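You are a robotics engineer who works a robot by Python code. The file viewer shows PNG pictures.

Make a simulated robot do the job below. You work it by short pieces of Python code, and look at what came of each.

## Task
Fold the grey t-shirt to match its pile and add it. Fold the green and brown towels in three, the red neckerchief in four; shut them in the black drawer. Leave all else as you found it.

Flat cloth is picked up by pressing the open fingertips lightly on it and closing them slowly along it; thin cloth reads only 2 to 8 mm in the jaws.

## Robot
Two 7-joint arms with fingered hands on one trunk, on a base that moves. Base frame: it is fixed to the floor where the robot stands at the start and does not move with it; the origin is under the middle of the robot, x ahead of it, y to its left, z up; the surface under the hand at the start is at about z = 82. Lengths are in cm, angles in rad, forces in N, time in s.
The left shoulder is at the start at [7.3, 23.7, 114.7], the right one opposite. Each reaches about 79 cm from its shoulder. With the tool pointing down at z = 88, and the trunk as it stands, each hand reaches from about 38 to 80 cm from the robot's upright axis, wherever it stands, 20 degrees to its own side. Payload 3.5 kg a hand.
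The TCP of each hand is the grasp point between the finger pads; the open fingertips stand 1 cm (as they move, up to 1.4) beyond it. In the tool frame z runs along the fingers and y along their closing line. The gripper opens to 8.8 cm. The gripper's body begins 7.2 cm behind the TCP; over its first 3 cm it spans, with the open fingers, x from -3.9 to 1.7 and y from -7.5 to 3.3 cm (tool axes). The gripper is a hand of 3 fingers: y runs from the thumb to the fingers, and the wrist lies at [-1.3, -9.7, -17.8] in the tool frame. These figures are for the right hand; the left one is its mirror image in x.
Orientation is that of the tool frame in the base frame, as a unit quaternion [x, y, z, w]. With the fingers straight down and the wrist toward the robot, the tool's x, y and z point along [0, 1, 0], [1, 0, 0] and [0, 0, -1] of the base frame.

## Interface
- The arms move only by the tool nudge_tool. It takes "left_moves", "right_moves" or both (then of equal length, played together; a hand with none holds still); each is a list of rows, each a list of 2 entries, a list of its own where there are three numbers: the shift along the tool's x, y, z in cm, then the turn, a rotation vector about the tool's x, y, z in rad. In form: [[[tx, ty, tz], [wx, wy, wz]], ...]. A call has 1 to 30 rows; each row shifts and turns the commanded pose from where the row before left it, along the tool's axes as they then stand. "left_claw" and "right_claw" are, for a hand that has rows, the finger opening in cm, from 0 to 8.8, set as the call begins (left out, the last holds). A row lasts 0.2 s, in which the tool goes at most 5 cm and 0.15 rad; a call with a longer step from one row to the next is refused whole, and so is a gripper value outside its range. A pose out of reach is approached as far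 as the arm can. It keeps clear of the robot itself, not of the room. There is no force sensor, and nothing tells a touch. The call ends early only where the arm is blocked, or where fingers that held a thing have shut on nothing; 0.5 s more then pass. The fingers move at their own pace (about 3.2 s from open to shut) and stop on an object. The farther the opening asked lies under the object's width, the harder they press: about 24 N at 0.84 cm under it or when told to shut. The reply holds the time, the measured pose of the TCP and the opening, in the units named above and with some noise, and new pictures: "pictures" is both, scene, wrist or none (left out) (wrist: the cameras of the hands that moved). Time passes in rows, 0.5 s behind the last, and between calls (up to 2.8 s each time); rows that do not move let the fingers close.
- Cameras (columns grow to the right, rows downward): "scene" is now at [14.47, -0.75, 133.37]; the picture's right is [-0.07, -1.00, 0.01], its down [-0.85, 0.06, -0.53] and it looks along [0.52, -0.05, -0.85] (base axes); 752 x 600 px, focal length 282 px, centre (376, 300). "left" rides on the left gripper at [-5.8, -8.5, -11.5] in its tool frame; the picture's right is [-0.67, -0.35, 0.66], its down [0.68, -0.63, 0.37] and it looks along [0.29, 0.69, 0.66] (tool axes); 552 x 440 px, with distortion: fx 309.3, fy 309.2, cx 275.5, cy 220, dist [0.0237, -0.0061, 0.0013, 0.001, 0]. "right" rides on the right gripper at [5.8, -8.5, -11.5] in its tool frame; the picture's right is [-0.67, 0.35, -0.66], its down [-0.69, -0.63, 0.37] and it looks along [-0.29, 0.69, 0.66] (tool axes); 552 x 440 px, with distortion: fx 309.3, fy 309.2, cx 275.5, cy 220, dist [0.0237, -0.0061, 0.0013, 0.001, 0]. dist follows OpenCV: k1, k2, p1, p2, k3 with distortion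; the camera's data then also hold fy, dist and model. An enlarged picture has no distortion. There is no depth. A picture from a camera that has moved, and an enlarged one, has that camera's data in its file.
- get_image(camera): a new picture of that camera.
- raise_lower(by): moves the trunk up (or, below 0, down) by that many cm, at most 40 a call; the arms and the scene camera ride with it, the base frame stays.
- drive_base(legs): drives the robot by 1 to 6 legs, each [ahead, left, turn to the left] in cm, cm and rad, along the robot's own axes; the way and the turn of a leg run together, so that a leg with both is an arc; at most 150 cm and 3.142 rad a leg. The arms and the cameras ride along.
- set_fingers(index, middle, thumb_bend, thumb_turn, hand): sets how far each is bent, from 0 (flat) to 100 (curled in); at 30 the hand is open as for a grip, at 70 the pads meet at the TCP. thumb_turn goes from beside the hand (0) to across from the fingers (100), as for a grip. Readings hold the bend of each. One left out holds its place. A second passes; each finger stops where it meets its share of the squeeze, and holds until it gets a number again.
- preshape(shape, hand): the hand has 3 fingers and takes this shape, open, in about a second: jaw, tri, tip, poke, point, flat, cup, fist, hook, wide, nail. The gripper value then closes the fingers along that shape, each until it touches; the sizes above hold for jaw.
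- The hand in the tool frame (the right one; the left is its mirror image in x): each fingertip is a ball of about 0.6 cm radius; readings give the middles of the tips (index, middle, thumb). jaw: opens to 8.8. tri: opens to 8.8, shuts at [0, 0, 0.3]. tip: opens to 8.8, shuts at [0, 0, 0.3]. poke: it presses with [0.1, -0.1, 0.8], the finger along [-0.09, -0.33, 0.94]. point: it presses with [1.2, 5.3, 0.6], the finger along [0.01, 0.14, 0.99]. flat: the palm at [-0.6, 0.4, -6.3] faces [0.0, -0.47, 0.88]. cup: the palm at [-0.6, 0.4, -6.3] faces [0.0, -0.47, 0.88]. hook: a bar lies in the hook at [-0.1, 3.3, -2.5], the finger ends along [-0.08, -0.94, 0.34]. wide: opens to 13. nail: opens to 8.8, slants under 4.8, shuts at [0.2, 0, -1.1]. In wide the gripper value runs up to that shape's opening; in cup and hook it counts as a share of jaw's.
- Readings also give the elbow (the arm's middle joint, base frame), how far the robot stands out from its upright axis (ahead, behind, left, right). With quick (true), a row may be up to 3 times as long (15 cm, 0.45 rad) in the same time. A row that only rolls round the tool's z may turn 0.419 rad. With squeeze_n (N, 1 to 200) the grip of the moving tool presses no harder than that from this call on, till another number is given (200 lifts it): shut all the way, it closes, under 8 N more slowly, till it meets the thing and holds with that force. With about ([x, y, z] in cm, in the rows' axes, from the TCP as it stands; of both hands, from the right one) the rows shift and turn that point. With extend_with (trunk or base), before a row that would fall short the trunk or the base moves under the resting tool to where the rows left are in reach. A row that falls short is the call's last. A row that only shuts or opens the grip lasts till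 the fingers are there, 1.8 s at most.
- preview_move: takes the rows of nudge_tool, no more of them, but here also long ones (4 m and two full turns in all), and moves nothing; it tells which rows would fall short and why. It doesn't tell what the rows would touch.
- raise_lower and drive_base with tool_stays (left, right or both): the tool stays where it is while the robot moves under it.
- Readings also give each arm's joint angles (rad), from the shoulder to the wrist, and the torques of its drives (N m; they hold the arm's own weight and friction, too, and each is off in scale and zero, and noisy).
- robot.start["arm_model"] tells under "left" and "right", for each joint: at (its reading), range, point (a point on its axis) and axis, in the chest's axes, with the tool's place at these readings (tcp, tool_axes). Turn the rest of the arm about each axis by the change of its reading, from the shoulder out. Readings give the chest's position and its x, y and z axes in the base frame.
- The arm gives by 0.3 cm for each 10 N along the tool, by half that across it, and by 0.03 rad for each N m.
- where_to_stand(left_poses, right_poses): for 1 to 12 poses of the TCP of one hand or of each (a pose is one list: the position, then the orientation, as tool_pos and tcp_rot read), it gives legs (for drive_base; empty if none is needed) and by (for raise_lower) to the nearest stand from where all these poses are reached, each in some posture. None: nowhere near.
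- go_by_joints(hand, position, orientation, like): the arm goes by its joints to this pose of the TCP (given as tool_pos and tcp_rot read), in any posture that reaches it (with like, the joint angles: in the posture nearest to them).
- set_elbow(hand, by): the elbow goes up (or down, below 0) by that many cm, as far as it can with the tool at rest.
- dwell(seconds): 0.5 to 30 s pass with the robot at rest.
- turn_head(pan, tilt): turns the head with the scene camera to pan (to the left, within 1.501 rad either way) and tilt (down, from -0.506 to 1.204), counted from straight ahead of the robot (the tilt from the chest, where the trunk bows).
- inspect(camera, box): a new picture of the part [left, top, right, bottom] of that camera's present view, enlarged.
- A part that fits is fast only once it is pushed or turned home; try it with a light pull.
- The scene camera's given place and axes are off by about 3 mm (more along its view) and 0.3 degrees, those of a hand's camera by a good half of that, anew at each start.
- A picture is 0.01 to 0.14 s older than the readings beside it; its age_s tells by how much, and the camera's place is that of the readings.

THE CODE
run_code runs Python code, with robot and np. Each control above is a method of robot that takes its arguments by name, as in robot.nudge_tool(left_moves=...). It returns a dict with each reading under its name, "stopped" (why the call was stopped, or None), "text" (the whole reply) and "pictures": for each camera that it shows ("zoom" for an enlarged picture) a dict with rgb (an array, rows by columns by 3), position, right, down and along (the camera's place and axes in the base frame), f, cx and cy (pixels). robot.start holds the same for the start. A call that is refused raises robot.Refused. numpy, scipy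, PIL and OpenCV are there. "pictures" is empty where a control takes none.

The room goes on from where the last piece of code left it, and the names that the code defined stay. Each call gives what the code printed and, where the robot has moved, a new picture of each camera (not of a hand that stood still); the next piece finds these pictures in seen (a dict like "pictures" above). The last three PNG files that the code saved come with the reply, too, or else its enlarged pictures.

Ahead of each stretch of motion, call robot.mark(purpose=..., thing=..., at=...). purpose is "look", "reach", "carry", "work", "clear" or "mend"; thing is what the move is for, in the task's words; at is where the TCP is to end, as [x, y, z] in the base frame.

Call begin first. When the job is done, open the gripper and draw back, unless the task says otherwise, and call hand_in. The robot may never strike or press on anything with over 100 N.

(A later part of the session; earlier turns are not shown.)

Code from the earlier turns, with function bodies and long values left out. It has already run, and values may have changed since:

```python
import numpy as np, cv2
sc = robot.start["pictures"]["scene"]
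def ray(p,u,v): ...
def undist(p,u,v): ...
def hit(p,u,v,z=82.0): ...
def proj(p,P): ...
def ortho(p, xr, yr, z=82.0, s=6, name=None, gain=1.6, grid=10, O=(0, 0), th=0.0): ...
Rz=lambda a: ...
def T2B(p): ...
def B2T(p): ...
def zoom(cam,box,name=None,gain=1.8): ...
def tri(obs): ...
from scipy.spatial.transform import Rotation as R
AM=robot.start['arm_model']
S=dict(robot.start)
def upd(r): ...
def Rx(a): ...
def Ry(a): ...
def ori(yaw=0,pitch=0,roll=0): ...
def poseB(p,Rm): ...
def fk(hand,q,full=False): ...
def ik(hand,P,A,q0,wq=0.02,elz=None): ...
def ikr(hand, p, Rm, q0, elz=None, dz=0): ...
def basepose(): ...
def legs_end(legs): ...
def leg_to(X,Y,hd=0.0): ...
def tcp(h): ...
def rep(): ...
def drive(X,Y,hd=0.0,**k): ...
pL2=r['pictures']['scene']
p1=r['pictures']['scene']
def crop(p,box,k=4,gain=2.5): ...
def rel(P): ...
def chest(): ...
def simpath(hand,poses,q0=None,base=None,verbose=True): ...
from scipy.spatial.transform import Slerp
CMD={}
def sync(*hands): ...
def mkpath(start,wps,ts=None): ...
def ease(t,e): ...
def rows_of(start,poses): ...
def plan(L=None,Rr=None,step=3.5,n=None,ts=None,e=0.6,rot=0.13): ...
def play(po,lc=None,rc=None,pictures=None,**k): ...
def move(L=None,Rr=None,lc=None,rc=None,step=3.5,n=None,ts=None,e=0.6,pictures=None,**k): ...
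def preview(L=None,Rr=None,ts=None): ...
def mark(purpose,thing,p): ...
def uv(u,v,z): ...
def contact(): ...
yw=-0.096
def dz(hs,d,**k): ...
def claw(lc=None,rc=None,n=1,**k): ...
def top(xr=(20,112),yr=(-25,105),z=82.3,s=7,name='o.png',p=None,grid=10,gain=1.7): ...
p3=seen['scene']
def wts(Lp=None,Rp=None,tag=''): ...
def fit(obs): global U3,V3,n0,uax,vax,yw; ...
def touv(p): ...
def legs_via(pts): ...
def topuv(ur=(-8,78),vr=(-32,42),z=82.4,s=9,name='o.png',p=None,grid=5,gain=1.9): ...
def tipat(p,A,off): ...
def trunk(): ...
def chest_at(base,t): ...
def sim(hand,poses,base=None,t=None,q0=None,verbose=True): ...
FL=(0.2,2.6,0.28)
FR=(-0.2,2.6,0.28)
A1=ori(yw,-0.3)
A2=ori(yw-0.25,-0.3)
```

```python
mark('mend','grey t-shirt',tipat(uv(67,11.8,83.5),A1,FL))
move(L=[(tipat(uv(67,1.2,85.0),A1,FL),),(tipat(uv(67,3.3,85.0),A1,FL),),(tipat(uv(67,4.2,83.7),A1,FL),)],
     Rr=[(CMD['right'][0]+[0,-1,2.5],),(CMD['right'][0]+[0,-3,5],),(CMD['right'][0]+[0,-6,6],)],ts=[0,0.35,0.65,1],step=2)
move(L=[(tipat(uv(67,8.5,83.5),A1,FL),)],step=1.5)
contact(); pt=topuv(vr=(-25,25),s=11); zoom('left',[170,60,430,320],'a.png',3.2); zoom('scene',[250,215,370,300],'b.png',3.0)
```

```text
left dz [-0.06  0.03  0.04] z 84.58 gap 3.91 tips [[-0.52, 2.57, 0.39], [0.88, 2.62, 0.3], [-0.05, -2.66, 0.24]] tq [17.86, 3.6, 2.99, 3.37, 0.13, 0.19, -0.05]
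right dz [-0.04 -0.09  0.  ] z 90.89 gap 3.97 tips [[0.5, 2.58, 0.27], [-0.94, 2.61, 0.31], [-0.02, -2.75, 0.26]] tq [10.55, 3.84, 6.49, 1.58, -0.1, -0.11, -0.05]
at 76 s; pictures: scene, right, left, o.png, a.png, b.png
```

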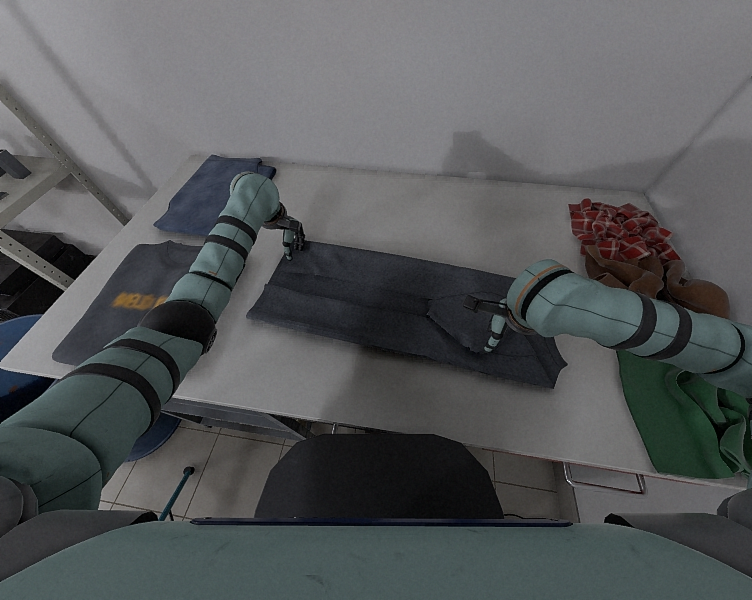

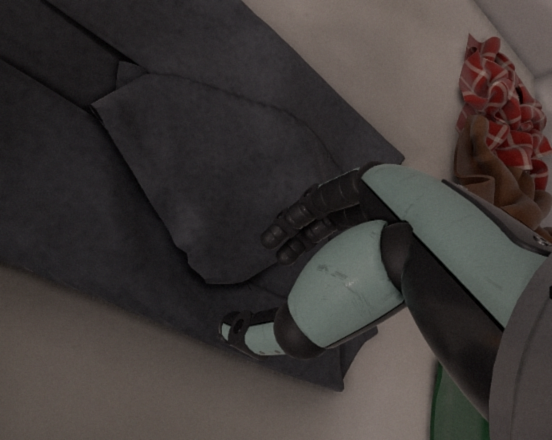

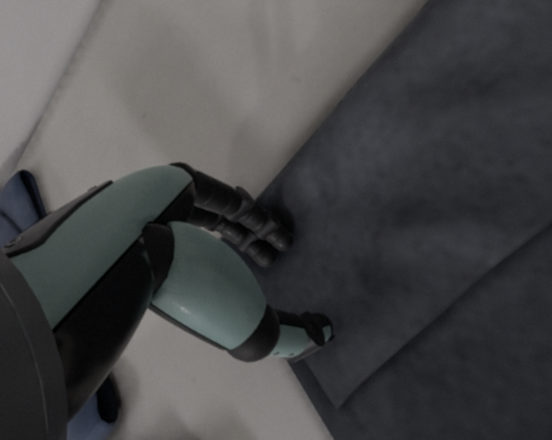

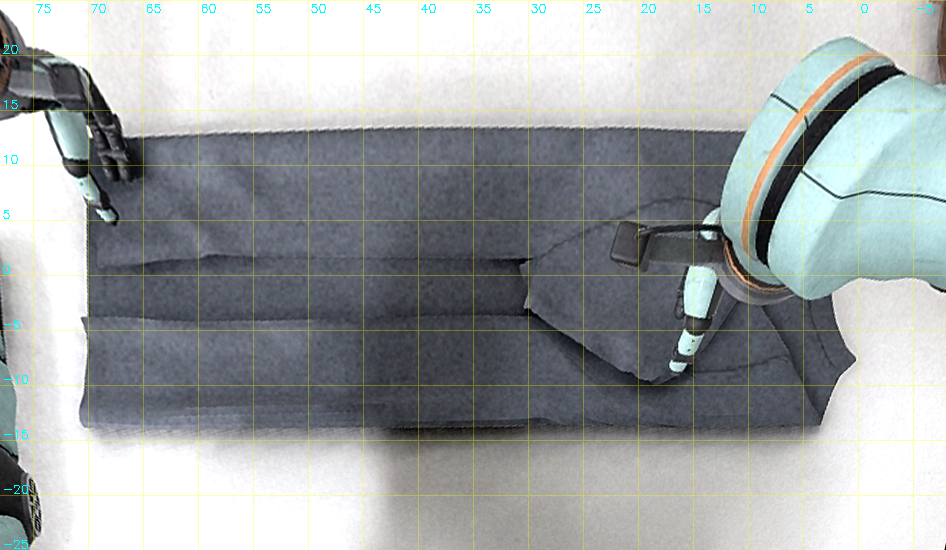

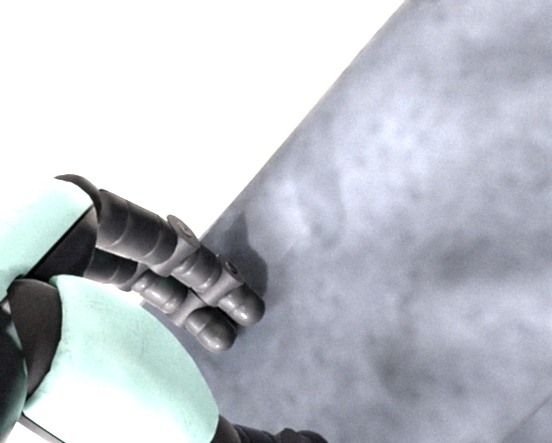

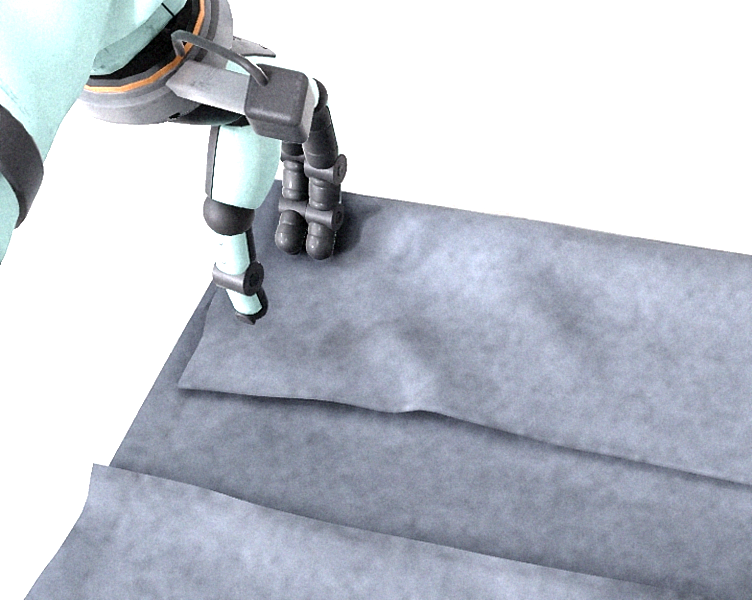

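```python
move(L=[(tipat(uv(67,10.2,83.5),A1,FL),),(tipat(uv(67,10.3,86),A1,FL),),(uv(68,4,90),ori(yw-0.4,-0.1))],ts=[0,0.35,0.6,1],step=2.2)
pt=topuv(vr=(-25,25),s=11)
H=np.pi/2
def chk(base,t,Ls,Rs):
    print('--',base,t)
    for hand,ps in(('left',Ls),('right',Rs)):
        q=np.array([0.7,0.8,-0.5,1.8,1.0,-1.6,1.1])
        bx,by,bh=base
        # walk the yaw in from the plain pose
        p,A=ps[0]; s=Slerp([0,1],R.from_matrix([ori(bh),A]))
        q,_=sim(hand,[(p,s(x).as_matrix()) for x in(0,.33,.66)],base,t,q,False)
        sim(hand,ps,base,t,q)
chk((9.5,33,0.55),0,[(uv(67.5,-10.5,83),ori(yw-H)),(uv(55,-10.5,95),ori(yw-H))],[(uv(67.5,10,83),ori(yw+H)),(uv(55,10,95),ori(yw+H))])
chk((10,12,-0.15),0,[(uv(20,-10.5,95),ori(yw-H)),(uv(1,-10.5,85),ori(yw-H))],[(uv(20,10,95),ori(yw+H)),(uv(1,10,85),ori(yw+H))])
chk((10,8,0.6),0,[(uv(31,-10,83),ori(yw+H,-0.2)),(uv(20,-10,105),ori(yw+H,0)),(uv(20,-10,124),ori(yw+H-0.3,0.5))],[(uv(31,10,83),ori(yw+H,-0.2)),(uv(20,10,105),ori(yw+H,0)),(uv(20,10,124),ori(yw+H-0.3,0.5))])
chk((9.5,36,0.6),0,[([58,96,123],ori(0.05,0.7)),([48,95.5,102],ori(0.05,0.7)),([36,95,88],ori(0.05,0.6))],[([59,76,123],ori(0.05,0.7)),([49,75.5,102],ori(0.05,0.7)),([37,75,88],ori(0.05,0.6))])
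```

```text
-- (9.5, 33, 0.55) 0
l [52.  61.1 83. ] q [ 1.1   0.22 -0.51  0.99  2.03 -2.13 -0.78] err 0.0 0.0 elbow [26. 70. 99.] wrist [ 54.  71. 101.]
l [50.8 48.7 95. ] q [ 1.26  0.19 -0.66  1.34  2.19 -2.08 -0.3 ] err 0.0 0.0 elbow [ 28.  69. 103.] wrist [ 53.  58. 113.]
r [72.4 59.2 83. ] q [ 1.18  0.35 -0.47  0.72  1.46 -1.27 -0.34] err 0.0 0.0 elbow [ 53.  29. 102.] wrist [ 73.  49. 101.]
r [71.2 46.7 95. ] q [ 1.02  0.82 -0.45  1.43  1.8  -1.59  0.08] err 0.0 0.0 elbow [ 56.  14. 104.] wrist [ 72.  37. 113.]
-- (10, 12, -0.15) 0
l [47.5 13.8 95. ] q [ 0.84  0.73 -0.5   2.22  1.95 -1.82  0.35] err 0.0 0.0 elbow [43. 47. 98.] wrist [ 50.  23. 113.]
l [45.7 -5.1 85. ] q [ 0.91  0.18 -0.84  1.74  1.38 -1.62  0.26] err 0.0 0.0 elbow [42. 31. 93.] wrist [ 48.   4. 103.]
r [67.9 11.9 95. ] q [ 1.39  0.05 -0.33  0.82  1.66 -1.84 -0.35] err 0.0 0.0 elbow [ 43.  -9. 106.] wrist [ 68.   2. 113.]
r [66.1 -7.  85. ] q [ 1.04  0.32 -0.22  1.    1.76 -1.97 -0.58] err 0.0 0.0 elbow [ 38. -20.  99.] wrist [ 66. -17. 103.]
-- (10, 8, 0.6) 0
l [49.1 24.7 83. ] q [ 0.71 -0.38 -0.58  1.43  0.82 -2.84  2.81] err 0.6 0.03 elbow [21. 27. 91.] wrist [ 47.  19. 102.]
l [ 48.   13.8 105. ] q [ 2.7  -0.09 -1.87  1.25  2.84 -1.85  2.98] err 0.0 0.01 elbow [ 26.  22. 134.] wrist [ 46.   4. 123.]
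l [ 48.   13.8 124. ] q [ 2.95 -0.03 -1.72  1.13  2.76 -2.38  2.87] err 0.0 0.0 elbow [ 21.  19. 139.] wrist [ 40.  -1. 135.]
r [69.  22.8 83. ] q [ 0.88  0.7  -0.51  1.4   1.57 -1.59  0.11] err 0.0 0.0 elbow [55. -8. 99.] wrist [ 70.  17. 102.]
r [ 67.9  11.9 105. ] q [ 0.85  1.24 -0.21  1.79  2.16 -1.73  0.28] err 0.0 0.0 elbow [ 56. -20. 110.] wrist [ 68.   2. 123.]
r [ 67.9  11.9 124. ] q [ 0.91  1.34  0.12  1.88  2.03 -1.5   0.56] err 0.0 0.0 elbow [ 56. -22. 113.] wrist [ 63.  -4. 135.]
-- (9.5, 36, 0.6) 0
l [ 58  96 123] q [ 1.56  0.98 -0.75  1.04  1.86 -0.81 -0.05] err 0.0 0.0 elbow [ 14.  87. 118.] wrist [ 39.  96. 130.]
l [ 48.   95.5 102. ] q [ 0.89  1.22 -0.67  1.58  1.71 -0.33 -0.18] err 0.0 0.0 elbow [  1.  89. 108.] wrist [ 29.  96. 109.]
l [36 95 88] q [ 0.28  1.13 -0.28  1.7   1.94 -0.39 -0.67] err 0.0 0.0 elbow [ -9.  85. 101.] wrist [18. 95. 97.]
r [ 59  76 123] q [ 1.88  0.   -0.73  0.88  0.68 -2.31  2.03] err 0.0 0.0 elbow [ 44.  47. 119.] wrist [ 40.  74. 130.]
r [ 49.   75.5 102. ] q [ 1.35 -0.24 -0.85  1.13  0.45 -2.58  2.4 ] err 0.0 0.0 elbow [ 39.  47. 103.] wrist [ 30.  73. 109.]
r [37 75 88] q [ 1.25 -0.38 -1.26  1.    0.94 -2.75  2.98] err 0.7 0.05 elbow [ 34.  47. 100.] wrist [20. 72. 98.]
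at 78 s; pictures: scene, left, o.png
```

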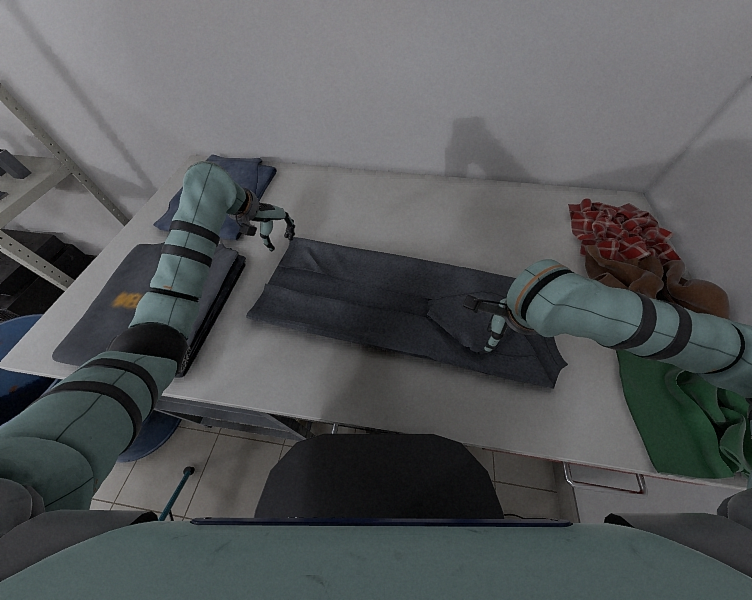

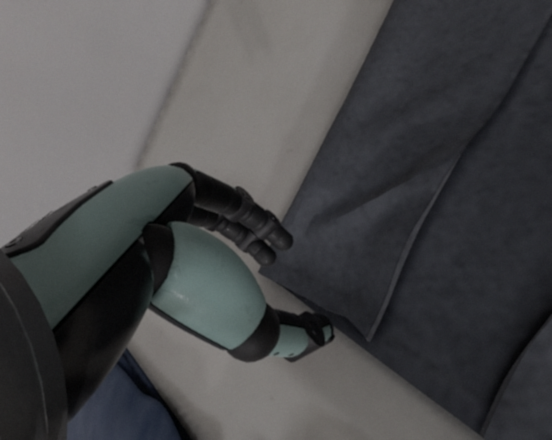

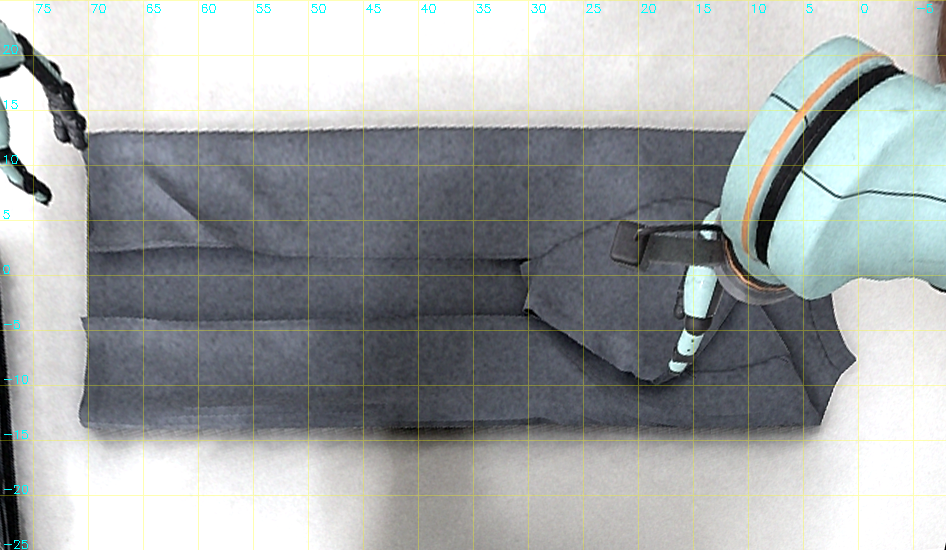

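```python
def family(hand,p,A,base,t,q0=None,n=7):
    C,c=chest_at(base,t); lo,hi=np.array(AM[hand]['range']).T; out=[]
    q=np.array([0.8,0.7,-0.6,1.6,1.1,-1.7,1.1]) if q0 is None else q0
    if q0 is None:
        s=Slerp([0,1],R.from_matrix([ori(base[2]),A]))
        for x in (0,.33,.66): q,_,_,_=ik(hand,C.T@(np.array(p)-c),C.T@s(x).as_matrix(),q)
    for elz in np.linspace(-26,10,n):
        q1,e,ea,pp=ik(hand,C.T@(np.array(p)-c),C.T@A,q,elz=elz)
        q1,e,ea,pp=ik(hand,C.T@(np.array(p)-c),C.T@A,q1)
        out.append((q1,e+20*ea,np.minimum(q1-lo,hi-q1).min(),C@pp[3]+c))
    return out
def best(hand,p,A,base,t,zmin=90):
    f=[x for x in family(hand,p,A,base,t) if x[1]<0.3 and x[3][2]>zmin]
    if not f: return None
    x=max(f,key=lambda x:x[2]); return round(x[2],2),x[0].round(2),x[3].round(0)
for base in [(9,-6,0.6),(9,0,0.45),(9,4,0.6)]:
  for t in (0,5):
    print(base,t,'R',best('right',uv(32,10,83),ori(yw+H,-0.15),base,t))
    for yaw,roll in [(1.47,0),(1.47,0.3),(1.47,-0.3),(1.2,0),(1.2,-0.25),(1.0,0)]:
        print('   L',yaw,roll,best('left',uv(32,-10,83),ori(yaw,-0.15,roll),base,t))
print(ori(H,0,-0.3)[:,2])
```

```text
(9, -6, 0.6) 0 R (np.float64(0.62), array([ 1.38,  0.43, -1.09,  0.66,  1.83, -1.14, -0.17]), array([ 54.,  -7., 107.]))
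   L 1.47 0 (np.float64(0.16), array([ 1.87,  0.38, -1.98,  1.48,  1.86, -1.48,  2.84]), array([ 28.,  32., 119.]))
   L 1.47 0.3 (np.float64(0.34), array([ 1.68,  0.27, -1.72,  1.16,  2.05, -1.99,  2.67]), array([ 29.,  31., 113.]))
   L 1.47 -0.3 (np.float64(0.34), array([ 0.76,  0.15, -0.65,  1.7 ,  0.86, -2.39,  2.67]), array([17., 28., 90.]))
   L 1.2 0 (np.float64(0.41), array([ 0.99,  0.26, -0.82,  1.56,  1.25, -2.45,  2.52]), array([20., 32., 96.]))
   L 1.2 -0.25 (np.float64(0.59), array([ 0.75,  0.19, -0.62,  1.73,  0.85, -2.23,  2.29]), array([16., 29., 90.]))
   L 1.0 0 (np.float64(0.63), array([ 1.18,  0.45, -1.1 ,  1.62,  1.33, -2.09,  2.37]), array([ 21.,  37., 101.]))
(9, -6, 0.6) 5 R None
   L 1.47 0 (np.float64(0.34), array([ 0.78, -0.06, -0.52,  1.24,  0.66, -2.29,  2.34]), array([19., 23., 98.]))
   L 1.47 0.3 (np.float64(0.5), array([ 1.55,  0.1 , -1.84,  0.85,  1.99, -1.79,  2.45]), array([ 28.,  26., 115.]))
   L 1.47 -0.3 (np.float64(0.38), array([ 0.76,  0.22, -0.82,  1.51,  0.78, -2.05,  2.62]), array([15., 29., 98.]))
   L 1.2 0 (np.float64(0.62), array([ 1.01,  0.28, -1.04,  1.36,  1.12, -2.04,  2.38]), array([ 19.,  32., 103.]))
   L 1.2 -0.25 (np.float64(0.66), array([ 0.75,  0.26, -0.79,  1.54,  0.78, -1.9 ,  2.25]), array([14., 30., 98.]))
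   L 1.0 0 (np.float64(0.73), array([ 1.  ,  0.33, -1.05,  1.42,  1.07, -1.91,  2.15]), array([ 19.,  33., 103.]))
(9, 0, 0.45) 0 R (np.float64(0.66), array([ 1.4 ,  0.37, -1.13,  0.69,  1.87, -1.16, -0.23]), array([ 53.,  -6., 107.]))
   L 1.47 0 None
   L 1.47 0.3 None
   L 1.47 -0.3 None
   L 1.2 0 (np.float64(0.09), array([ 1.83,  0.51, -1.93,  1.74,  1.71, -1.53,  2.91]), array([ 32.,  39., 119.]))
   L 1.2 -0.25 (np.float64(0.29), array([ 0.73,  0.3 , -0.73,  1.89,  1.07, -2.48,  2.71]), array([19., 37., 91.]))
   L 1.0 0 (np.float64(0.34), array([ 0.96,  0.4 , -0.91,  1.78,  1.4 , -2.52,  2.66]), array([24., 40., 96.]))
(9, 0, 0.45) 5 R None
   L 1.47 0 (np.float64(0.16), array([ 0.57, -0.24, -0.3 ,  1.42,  0.33, -2.38,  2.27]), array([19., 21., 95.]))
   L 1.47 0.3 (np.float64(0.12), array([ 0.78, -0.29, -0.19,  1.1 ,  0.48, -2.62,  2.34]), array([24., 21., 98.]))
   L 1.47 -0.3 (np.float64(0.08), array([ 0.34, -0.32, -0.28,  1.64, -0.05, -1.94,  2.04]), array([15., 17., 93.]))
   L 1.2 0 (np.float64(0.46), array([ 0.76,  0.2 , -0.8 ,  1.53,  1.04, -2.39,  2.54]), array([21., 34., 98.]))
   L 1.2 -0.25 (np.float64(0.42), array([ 0.46,  0.02, -0.51,  1.69,  0.45, -2.07,  2.13]), array([15., 27., 92.]))
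   L 1.0 0 (np.float64(0.62), array([ 0.75,  0.26, -0.82,  1.59,  0.98, -2.24,  2.29]), array([20., 35., 98.]))
(9, 4, 0.6) 0 R (np.float64(1.08), array([ 1.04,  0.68, -0.72,  1.21,  1.6 , -1.38,  0.03]), array([ 56.,  -8., 102.]))
   L 1.47 0 (np.float64(0.02), array([ 1.98,  0.13, -2.  ,  1.44,  2.02, -1.48,  2.98]), array([ 31.,  35., 120.]))
   L 1.47 0.3 (np.float64(0.18), array([ 1.76,  0.05, -1.75,  1.09,  2.2 , -2.02,  2.82]), array([ 32.,  34., 113.]))
   L 1.47 -0.3 (np.float64(0.02), array([ 0.78, -0.03, -0.81,  1.67,  0.94, -2.61,  2.98]), array([19., 33., 90.]))
   L 1.2 0 (np.float64(0.2), array([ 0.77, -0.2 , -0.61,  1.51,  0.82, -2.66,  2.43]), array([20., 28., 91.]))
   L 1.2 -0.25 (np.float64(0.4), array([ 0.79,  0.04, -0.81,  1.72,  0.91, -2.42,  2.61]), array([19., 35., 91.]))
   L 1.0 0 (np.float64(0.39), array([ 1.04,  0.13, -0.97,  1.59,  1.29, -2.48,  2.57]), array([23., 39., 96.]))
(9, 4, 0.6) 5 R (np.float64(0.88), array([ 1.11,  0.62, -1.07,  0.91,  1.78, -1.06, -0.23]), array([ 54.,  -6., 109.]))
   L 1.47 0 (np.float64(0.18), array([ 0.77, -0.22, -0.64,  1.21,  0.71, -2.43,  2.59]), array([20., 28., 98.]))
   L 1.47 0.3 (np.float64(0.29), array([ 1.36, -0.1 , -1.39,  0.79,  1.74, -2.21,  2.71]), array([ 28.,  31., 110.]))
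   L 1.47 -0.3 (np.float64(0.1), array([ 0.8 ,  0.06, -0.98,  1.48,  0.86, -2.22,  2.9 ]), array([18., 35., 98.]))
   L 1.2 0 (np.float64(0.36), array([ 1.06,  0.1 , -1.15,  1.34,  1.22, -2.18,  2.64]), array([ 23.,  37., 103.]))
   L 1.2 -0.25 (np.float64(0.46), array([ 0.8 ,  0.11, -0.97,  1.54,  0.82, -2.07,  2.54]), array([17., 37., 98.]))
   L 1.0 0 (np.float64(0.55), array([ 1.05,  0.15, -1.17,  1.4 ,  1.15, -2.06,  2.41]), array([ 22.,  38., 103.]))
[ 2.95520207e-01 -1.80953938e-17 -9.55336489e-01]
at 78 s; pictures: none, as the robot has not moved
```

```python
gL=uv(67.2,-10.8,85.2); gR=uv(67.2,9.9,85.2)
mark('reach','grey t-shirt',gR)
r=drive(9.3,32.5,0.55,tool_stays='left'); sync(); rep()
Lw=[(uv(68,-5,89.5),ori(yw-1.0,0)),(gL,ori(yw-H))]; Rw=[(uv(52,4,91),ori(1.05,0)),(gR,ori(yw+H))]
preview(L=Lw,Rr=Rw)
```

```text
t 84.1 base [10.61  29.804  0.282] stopped stopped in leg 1: the robot was blocked; the commanded pose is now the measured one trunk [-26.9, 18.5]
left [65.99 60.6  90.14] y [ 0.88 -0.46 -0.1 ] z [-0.09  0.05 -0.99] gap 3.91 elbow [ 32.  65. 103.] q [0.948, 0.298, -0.18, 1.108, 1.192, -1.662, 0.056]
right [49.01 19.24 90.95] y [ 0.94 -0.2  -0.29] z [-0.28  0.07 -0.96] gap 3.97 elbow [ 43. -10. 107.] q [0.681, 1.047, -0.805, 2.407, 1.628, -2.262, 2.562]
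right hand would fall short: row 14, 15, 16 (row 14: the arm is stretched; short by 0.7 cm and 0.017 rad; the last pose is in reach with the trunk moved by -25.0 cm; with extend_with the robot looks for a place from which the rows are in reach)
left fingertips at the last pose, as now bent (base frame): [[70.4, 32.3, 84.8], [71.6, 31.6, 84.9], [73.5, 36.6, 85.0]]
right fingertips at the last pose, as now bent (base frame): [[91.0, 26.6, 84.9], [92.2, 25.9, 84.9], [88.8, 21.7, 84.9]]
at 84 s; pictures: scene, right, left
```

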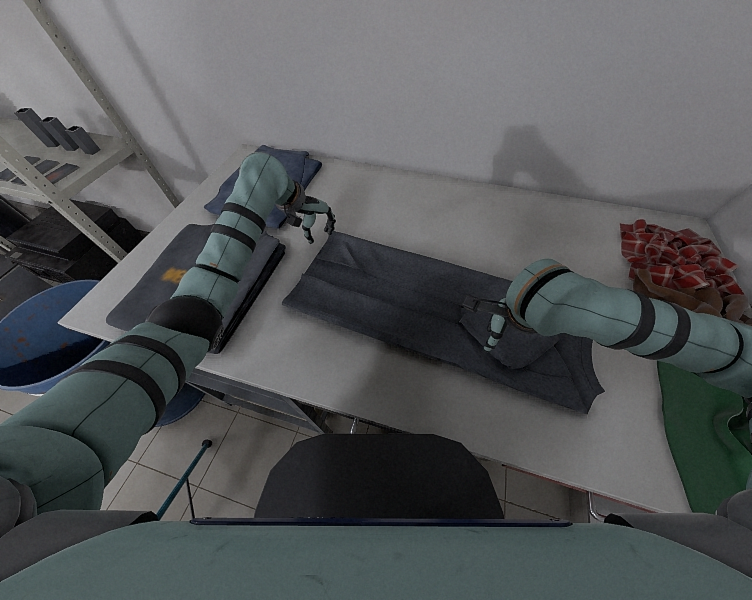

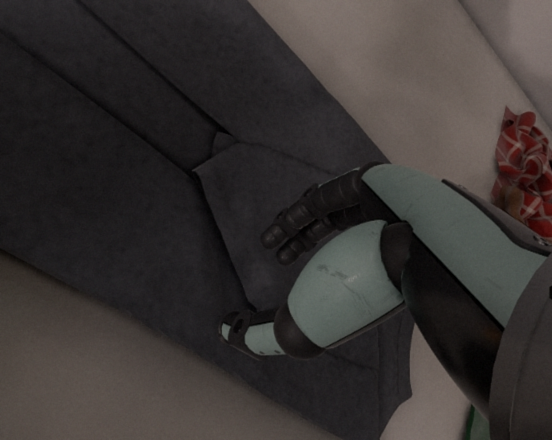

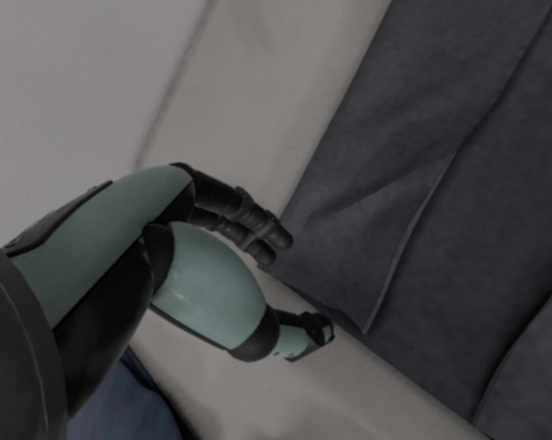

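```python
p4=seen['scene']
print('red handle ends',B2T(tri([(sc,456,419),(p1,589,397)])).round(1),B2T(tri([(sc,528,447),(p1,654,398)])).round(1))
print('black',B2T(tri([(p1,367,395),(p3,367,364)])).round(1),B2T(tri([(p1,430,395),(p3,426,364)])).round(1),B2T(tri([(p1,367,395),(pL2,532,463)])).round(1),B2T(tri([(p1,430,395),(pL2,612,543)])).round(1))
for X,Y,z in [(88,30,83),(95,30,83),(100,30,83),(105,30,83),(80,30,140),(88,30,140),(95,30,140),(100,30,140),(80,30,165),(70,30,175)]:
    wts([([X,Y+20,z],ori(0,0 if z<100 else 1.2))],[([X,Y-20,z],ori(0,0 if z<100 else 1.2))],(X,Y,z))
zoom('scene',[250,380,540,520],'a.png',2.5)
print(S['stands out'])
```

```text
red handle ends [27.7 -6.9 73.8] [ 27.7 -20.9  73.3]
black [26.6 39.7 76. ] [26.7 26.9 76. ] [26.6 39.7 76.6] [26.2 27.4 78.4]
(88, 30, 83) legs: [[0.0, -15.0, 0.0], [0.0, 0.0, -0.262]] by: -20.0 (array([14.8, 15.4]), 0.02)
(95, 30, 83) legs: None by: None 
(100, 30, 83) legs: None by: None 
(105, 30, 83) legs: None by: None 
(80, 30, 140) legs: [[0.0, -7.5, 0.0], [0.0, 0.0, -0.262]] by: -10.0 (array([12.7, 22.6]), 0.02)
(88, 30, 140) legs: [[0.0, -7.5, 0.0], [0.0, 0.0, -0.262]] by: -10.0 (array([12.7, 22.6]), 0.02)
(95, 30, 140) legs: None by: None 
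(100, 30, 140) legs: None by: None 
(80, 30, 165) legs: None by: None 
(70, 30, 175) legs: None by: None 
[67.0, 25.0, 35.0, 54.0]
at 84 s; pictures: scene, a.png
```

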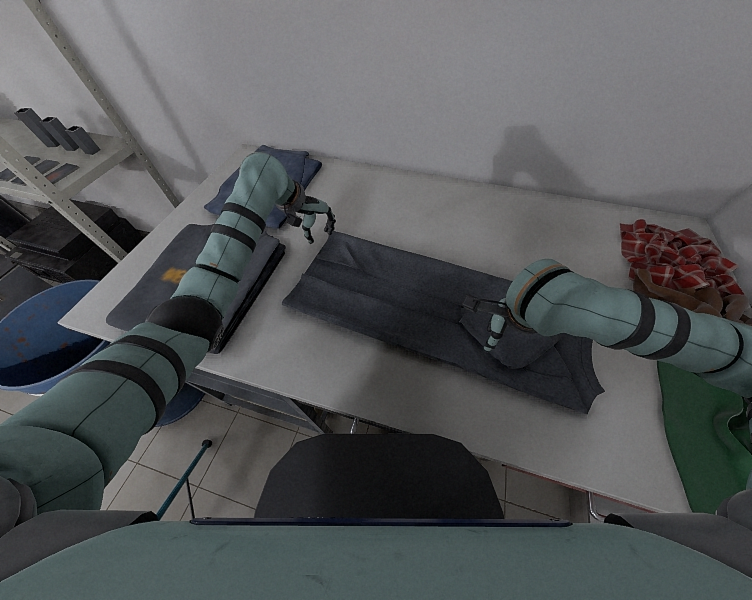

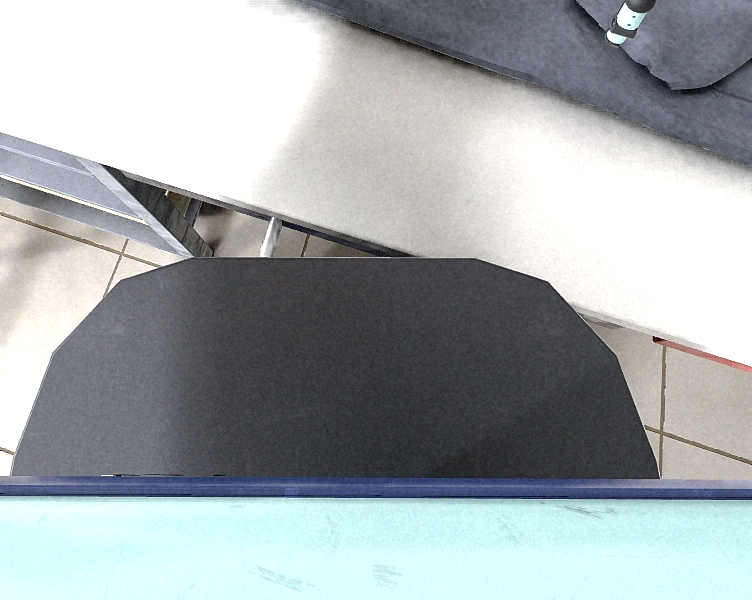

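```python
mark('reach','grey t-shirt',gR)
r=upd(robot.drive_base(legs=legs_via([(6,29.8,0.29),(6,31.5,0.6)]),tool_stays='left')); sync(); rep()
if not r['stopped']:
    r=upd(robot.raise_lower(by=-6,tool_stays='both')); sync(); rep()
    Lw=[(uv(68,-5,89.5),ori(yw-1.0,0)),(gL,ori(yw-H))]; Rw=[(uv(52,4,91),ori(1.05,0)),(gR,ori(1.35))]
    preview(L=Lw+[(gL-[0,0,2.4],)],Rr=Rw+[(gR-[0,0,2.4],)])
```

```text
t 86.5 base [ 5.842 30.295  0.358] stopped None trunk [-26.9, 18.5]
left [66.23 60.71 90.04] y [ 0.88 -0.46 -0.1 ] z [-0.09  0.05 -1.  ] gap 3.91 elbow [ 31.  61. 112.] q [1.347, 0.145, -0.195, 0.353, 1.131, -1.293, -0.33]
right [45.27 22.7  90.9 ] y [ 0.95 -0.12 -0.29] z [-0.29  0.05 -0.96] gap 3.97 elbow [ 41.  -7. 107.] q [0.681, 1.051, -0.806, 2.414, 1.63, -2.264, 2.571]
t 87.9 base [ 5.842 30.295  0.358] stopped None trunk [-22.7, 22.8]
left [66.16 60.63 90.17] y [ 0.88 -0.46 -0.1 ] z [-0.09  0.05 -1.  ] gap 3.91 elbow [ 31.  64. 105.] q [1.269, 0.209, -0.188, 0.778, 1.175, -1.595, -0.031]
right [45.28 22.67 90.97] y [ 0.95 -0.12 -0.29] z [-0.29  0.05 -0.96] gap 3.97 elbow [ 45.  -7. 107.] q [0.864, 1.157, -0.789, 2.52, 1.868, -2.32, 2.723]
right hand would fall short: row 13, 14, 15, 16 (row 13: the arm is stretched; short by 0.6 cm and 0.0 rad; the last pose is in reach with the trunk moved by -20.0 cm; with extend_with the robot looks for a place from which the rows are in reach)
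left fingertips at the last pose, as now bent (base frame): [[70.3, 32.4, 82.3], [71.5, 31.7, 82.4], [73.3, 36.8, 82.5]]
right fingertips at the last pose, as now bent (base frame): [[91.2, 26.6, 82.4], [92.4, 25.7, 82.4], [88.5, 22.0, 82.4]]
at 88 s; pictures: scene, right
```

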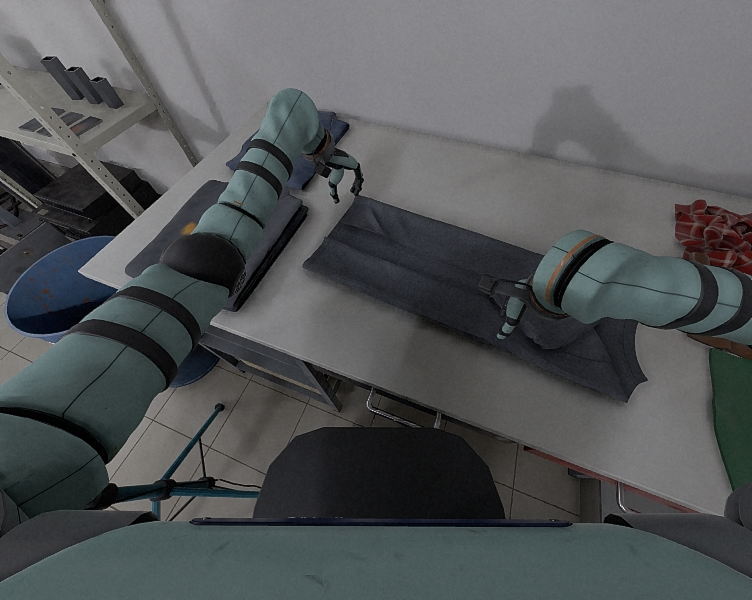

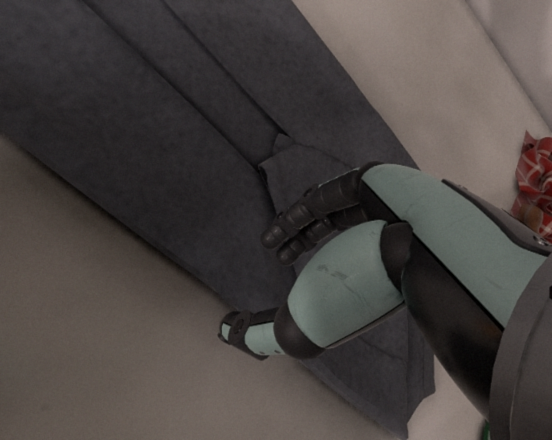

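```python
move(L=[(uv(68,-5,89.5),ori(yw-1.0,0)),(gL+[0,0,0.8],ori(yw-H))],Rr=[(uv(42,0,91),ori(0.5,-0.1)),(uv(55,7,89),ori(1.2,0))],lc=3.6,rc=3.6,step=4)
r=upd(robot.drive_base(legs=legs_via([(6,31.5,0.64)]),tool_stays='both')); sync(); rep()
preview(Rr=[(gR,ori(1.35)),(gR-[0,0,2.4],)])
```

```text
t 94.0 base [ 6.095 31.318  0.604] stopped None trunk [-22.6, 22.8]
left [51.74 60.99 85.86] y [-0.09 -1.    0.01] z [ 0.   -0.01 -1.  ] gap 3.66 elbow [ 25.  64. 106.] q [1.353, 0.016, -0.216, 0.485, 1.787, -2.189, -1.012]
right [68.23 47.14 88.9 ] y [0.36 0.93 0.  ] z [ 0.  0. -1.] gap 3.66 elbow [ 51.  13. 100.] q [0.855, 0.773, -0.435, 1.508, 1.435, -1.436, 0.34]
every row is in reach
right fingertips at the last pose, as now bent (base frame): [[91.1, 26.4, 82.5], [92.2, 25.5, 82.5], [88.5, 22.2, 82.6]]
at 94 s; pictures: scene, right, left
```

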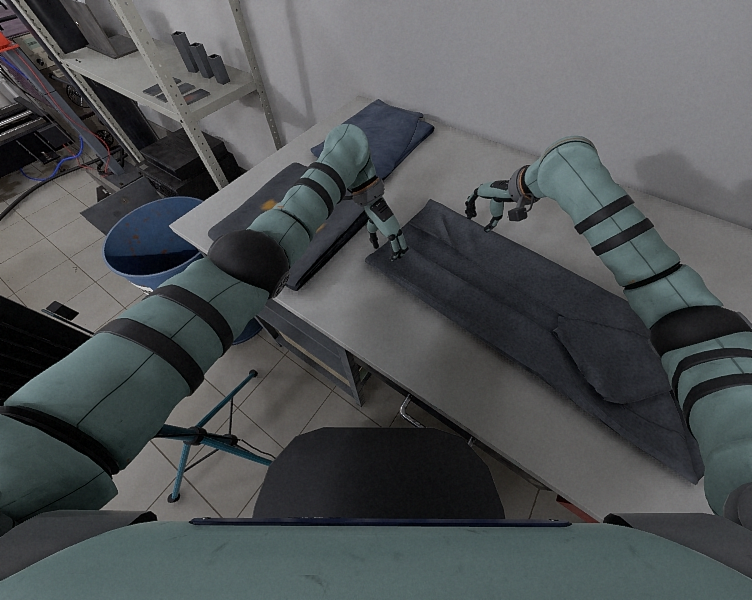

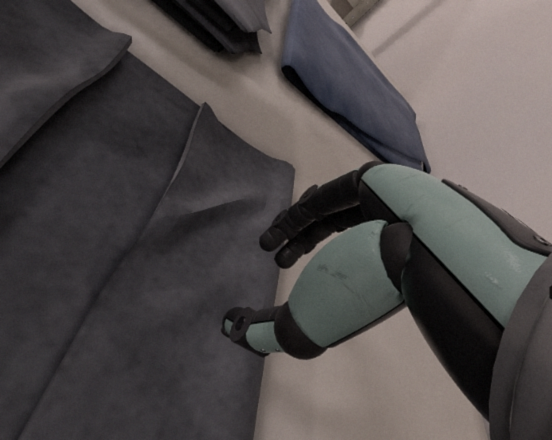

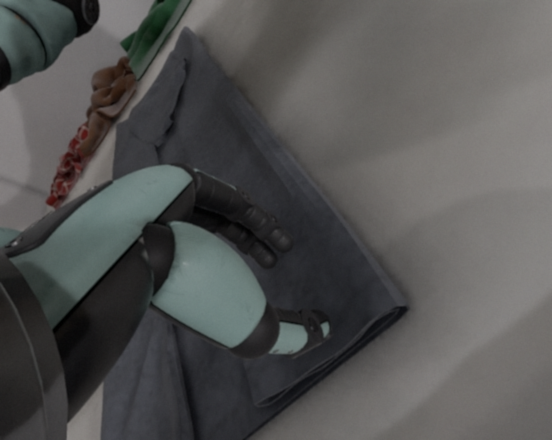

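```python
pl=seen['left'];pr=seen['right']
print('near corner',touv(B2T(hit(pl,408,306,82.6))),'flap corner',touv(B2T(hit(pl,256,404,83.3))),'far corner',touv(B2T(hit(pr,293,166,82.8))),touv(B2T(hit(pr,204,102,83))))
gL=uv(67.3,-10.8,82.85); gR=uv(67.0,9.8,82.85)
move(L=[(gL+[0,0,2],ori(yw-H)),(gL,)],Rr=[(gR+[0,-0.3,2.5],ori(1.35)),(gR,)],ts=[0,0.7,1],step=3,e=0.8); contact()
zoom('right',[150,160,350,380],'a.png',2.5); zoom('left',[200,200,420,420],'b.png',2.5)
```

```text
near corner (np.float64(70.6), np.float64(-13.9)) flap corner (np.float64(70.0), np.float64(-4.3)) far corner (np.float64(71.9), np.float64(12.3)) (np.float64(70.8), np.float64(1.8))
left dz [-0.05 -0.01  0.41] z 83.26 gap 3.69 tips [[-0.54, 2.41, 0.33], [0.88, 2.39, 0.3], [0.11, -2.51, 0.26]] tq [13.68, 1.86, 0.46, 0.45, -0.59, -0.32, 0.0]
right dz [0.08 0.12 0.46] z 83.31 gap 3.6 tips [[0.5, 2.46, 0.27], [-0.88, 2.37, 0.32], [-0.04, -2.63, 0.21]] tq [14.22, 1.98, 0.84, 0.86, -0.11, -0.75, -0.06]
at 96 s; pictures: scene, right, left, a.png, b.png
```

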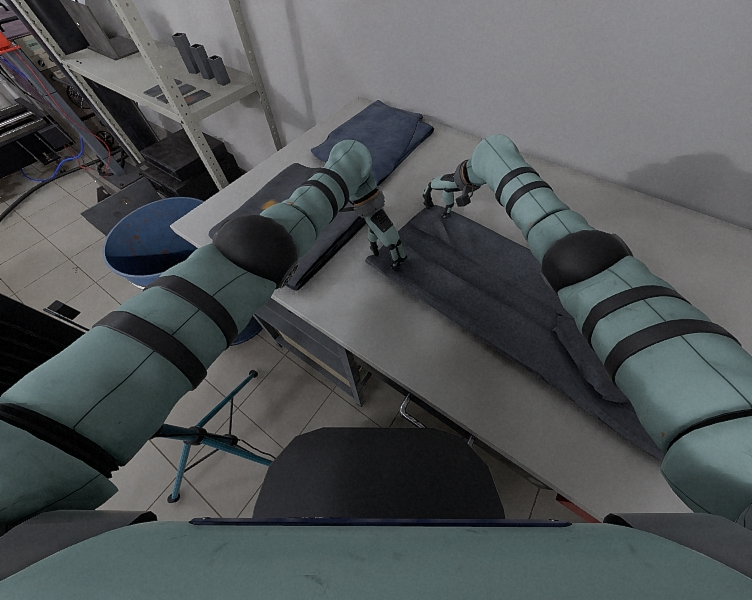

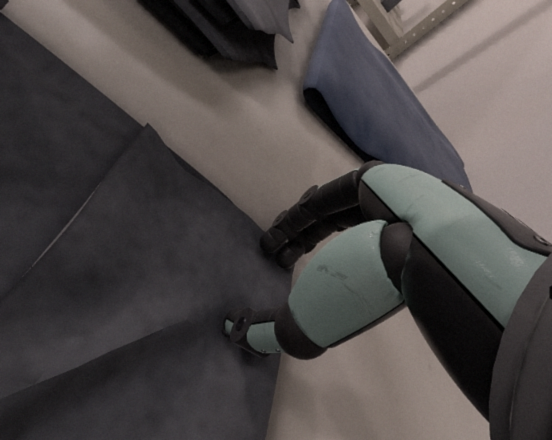

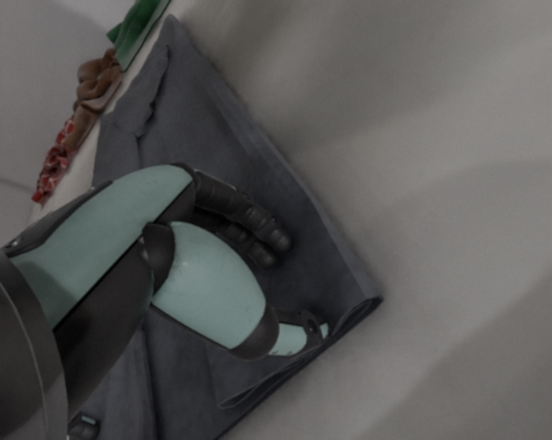

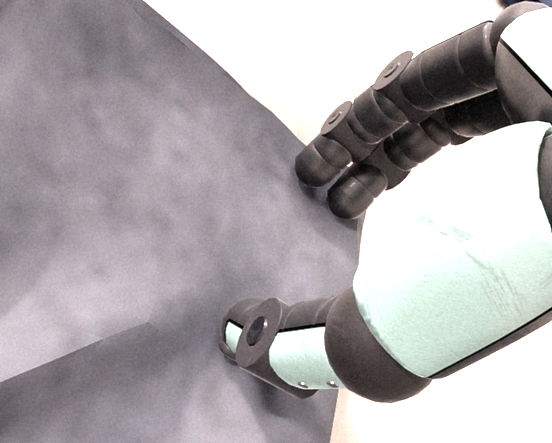

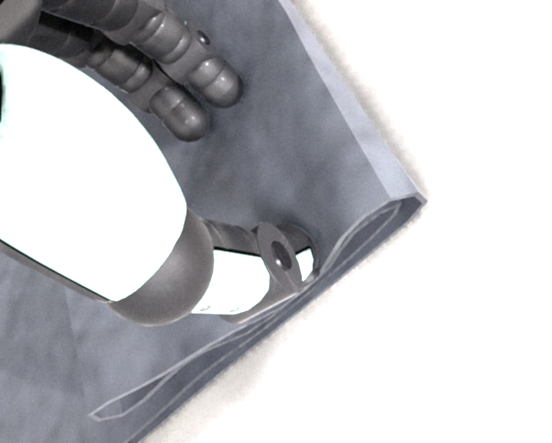

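```python
mark('work','grey t-shirt',uv(58,9.8,94))
claw(0,0); contact()
move(L=[(uv(66.8,-10.8,86),),(uv(58,-10.8,95),)],Rr=[(uv(66.5,9.8,86),),(uv(58,9.8,95),ori(1.4))],step=2.5); rep()
zoom('right',[100,120,350,380],'a.png',2.5); zoom('left',[200,150,450,420],'b.png',2.5)
```

```text
left dz [-0.09  0.    0.44] z 83.29 gap 0.0 tips [[-0.56, -0.08, 0.32], [1.05, 0.15, 0.17], [0.13, -1.28, 0.34]] tq [12.98, 1.33, 1.12, 0.74, -0.44, -0.14, -0.06]
right dz [0.05 0.17 0.5 ] z 83.35 gap 0.0 tips [[0.4, 0.32, 0.31], [-0.93, 0.23, 0.27], [-0.05, -1.2, 0.2]] tq [13.58, 2.82, 0.76, 0.92, -0.37, -0.58, -0.07]
t 101.8 base [ 6.095 31.318  0.604] stopped None trunk [-22.6, 22.8]
left [50.64 51.62 95.06] y [-0.1 -1.  -0. ] z [ 0.  0. -1.] gap 0.0 elbow [ 25.  65. 105.] q [1.34, 0.073, -0.522, 1.005, 2.166, -2.222, -0.473]
right [71.33 49.77 94.98] y [ 0.17  0.99 -0.  ] z [ 0. -0. -1.] gap 0.0 elbow [ 53.  18. 105.] q [1.077, 0.714, -0.391, 1.229, 1.649, -1.588, 0.075]
at 102 s; pictures: scene, right, left, a.png, b.png
```

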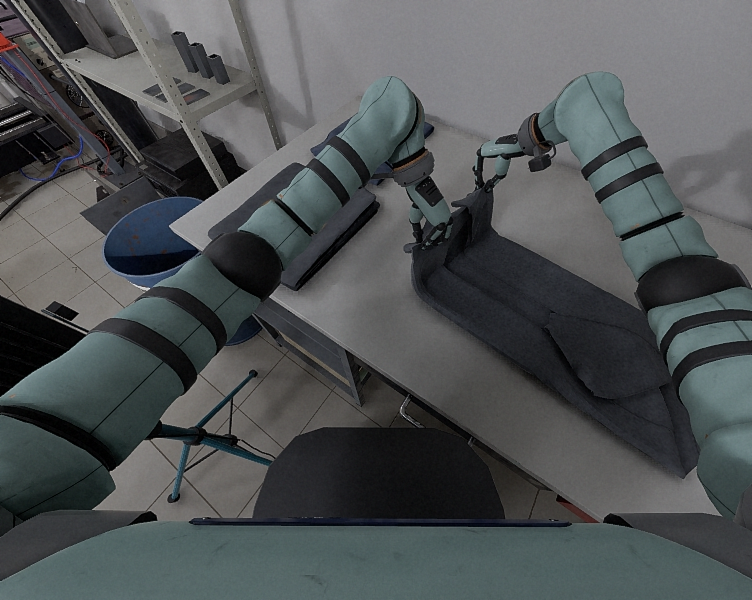

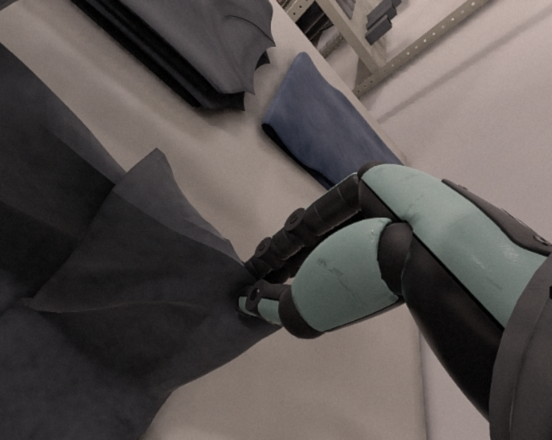

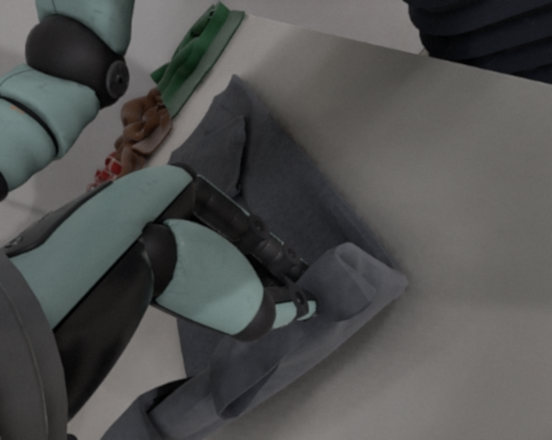

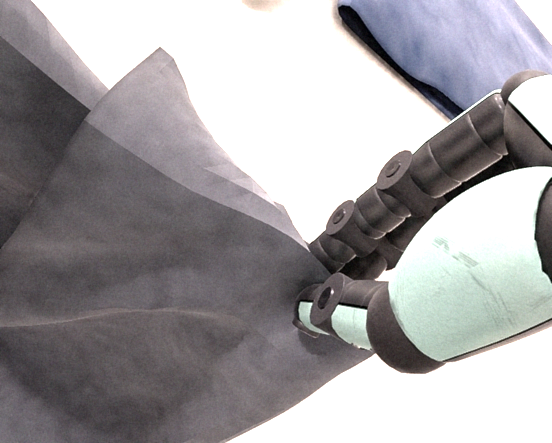

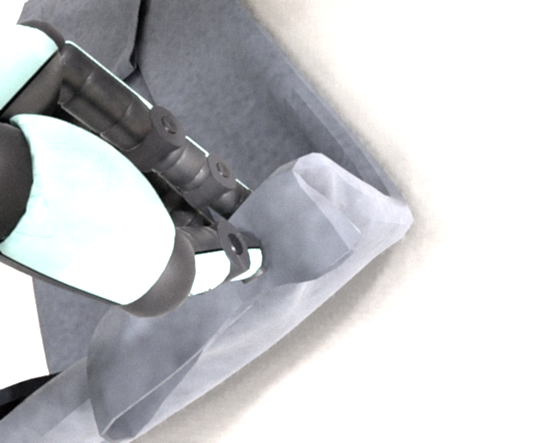

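```python
zb=zoom('left',[380,0,552,110],'a.png',3.5)
AL=ori(yw-H); AR=ori(1.4)
La=[(uv(46,-10.8,105),AL),(uv(34,-10.8,109),AL),(uv(24,-10.8,107),AL)]
Ra=[(uv(46,9.8,105),AR),(uv(34,9.8,109),AR),(uv(24,9.8,107),AR)]
Lb=[(uv(11,-10.8,98),AL),(uv(1.5,-10.8,86),AL)]
Rb=[(uv(11,9.8,98),AR),(uv(1.5,9.8,86),AR)]
qL=sim('left',La); qR=sim('right',Ra)
BB=(6,8,0.22)
qL=sim('left',La[-1:],(6,20,0.4),q0=qL); qR=sim('right',Ra[-1:],(6,20,0.4),q0=qR)
sim('left',La[-1:]+Lb,BB,q0=qL); sim('right',Ra[-1:]+Rb,BB,q0=qR)
preview(L=La,Rr=Ra)
```

```text
l [ 49.7  39.7 105. ] q [ 1.56 -0.06 -0.56  1.04  2.23 -2.15 -0.21] err 0.0 0.0 elbow [ 28.  60. 111.] wrist [ 52.  49. 123.]
l [ 48.5  27.8 109. ] q [ 1.79 -0.28 -0.54  0.87  2.14 -1.99 -0.18] err 0.0 0.0 elbow [ 29.  52. 115.] wrist [ 51.  37. 127.]
l [ 47.6  17.8 107. ] q [ 2.2  -0.38 -1.16  0.51  2.73 -1.5  -0.54] err 0.0 0.0 elbow [ 27.  45. 122.] wrist [ 50.  27. 125.]
r [ 70.2  37.8 105. ] q [ 1.    1.09 -0.28  1.5   2.05 -1.78  0.21] err 0.0 0.0 elbow [ 54.   8. 110.] wrist [ 70.  28. 123.]
r [ 69.   25.8 109. ] q [ 0.73  1.36 -0.01  1.59  2.34 -1.87  0.14] err 0.0 0.0 elbow [ 50.  -1. 112.] wrist [ 69.  16. 127.]
r [ 68.1  15.9 107. ] q [ 0.32  1.35  0.42  1.58  2.45 -2.03  0.04] err 0.0 0.0 elbow [ 46.  -6. 110.] wrist [ 68.   6. 125.]
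l [ 47.6  17.8 107. ] q [ 1.94  0.31 -1.29  1.33  2.56 -1.29 -0.37] err 0.0 0.0 elbow [ 33.  50. 123.] wrist [ 50.  27. 125.]
r [ 68.1  15.9 107. ] q [ 1.05  0.91 -0.13  1.48  2.15 -2.11  0.25] err 0.0 0.0 elbow [ 50.  -8. 108.] wrist [ 68.   6. 125.]
l [ 47.6  17.8 107. ] q [ 1.78  0.88 -1.29  1.72  2.59 -1.31 -0.39] err 0.0 0.0 elbow [ 32.  50. 123.] wrist [ 50.  27. 125.]
l [46.4  4.9 98. ] q [ 1.76  0.51 -1.41  1.64  2.25 -1.01 -0.27] err 0.0 0.0 elbow [ 37.  41. 119.] wrist [ 49.  14. 116.]
l [45.5 -4.5 86. ] q [ 1.63  0.13 -1.54  1.33  2.03 -0.83 -0.31] err 0.0 0.0 elbow [ 38.  31. 112.] wrist [ 48.   5. 104.]
r [ 68.1  15.9 107. ] q [ 1.43  0.43 -0.35  1.04  1.82 -1.93  0.1 ] err 0.0 0.0 elbow [ 48. -10. 111.] wrist [ 68.   6. 125.]
r [66.9  3.  98. ] q [ 1.03  0.64 -0.23  1.38  1.9  -1.96  0.01] err 0.0 0.0 elbow [ 45. -20. 103.] wrist [ 66.  -7. 116.]
r [66.  -6.5 86. ] q [ 0.72  0.65 -0.09  1.36  1.81 -1.86 -0.35] err 0.0 0.0 elbow [ 39. -25.  97.] wrist [ 66. -16. 104.]
left hand would fall short: row 7, 8, 9 (row 7: the arm would meet the robot's body; short by 3.1 cm and 0.0 rad; no clear posture reaches the last pose from here; it does with the base 0.0 cm ahead and -10.0 to the left; with extend_with the robot looks for a place from which the rows are in reach)
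left fingertips at the last pose, as now bent (base frame): [[49.9, -2.8, 106.7], [51.3, -3.8, 106.7], [51.2, -2.0, 106.7]]
right fingertips at the last pose, as now bent (base frame): [[68.3, -12.8, 106.8], [69.4, -13.3, 106.7], [68.0, -14.3, 106.8]]
at 102 s; pictures: scene, a.png
```

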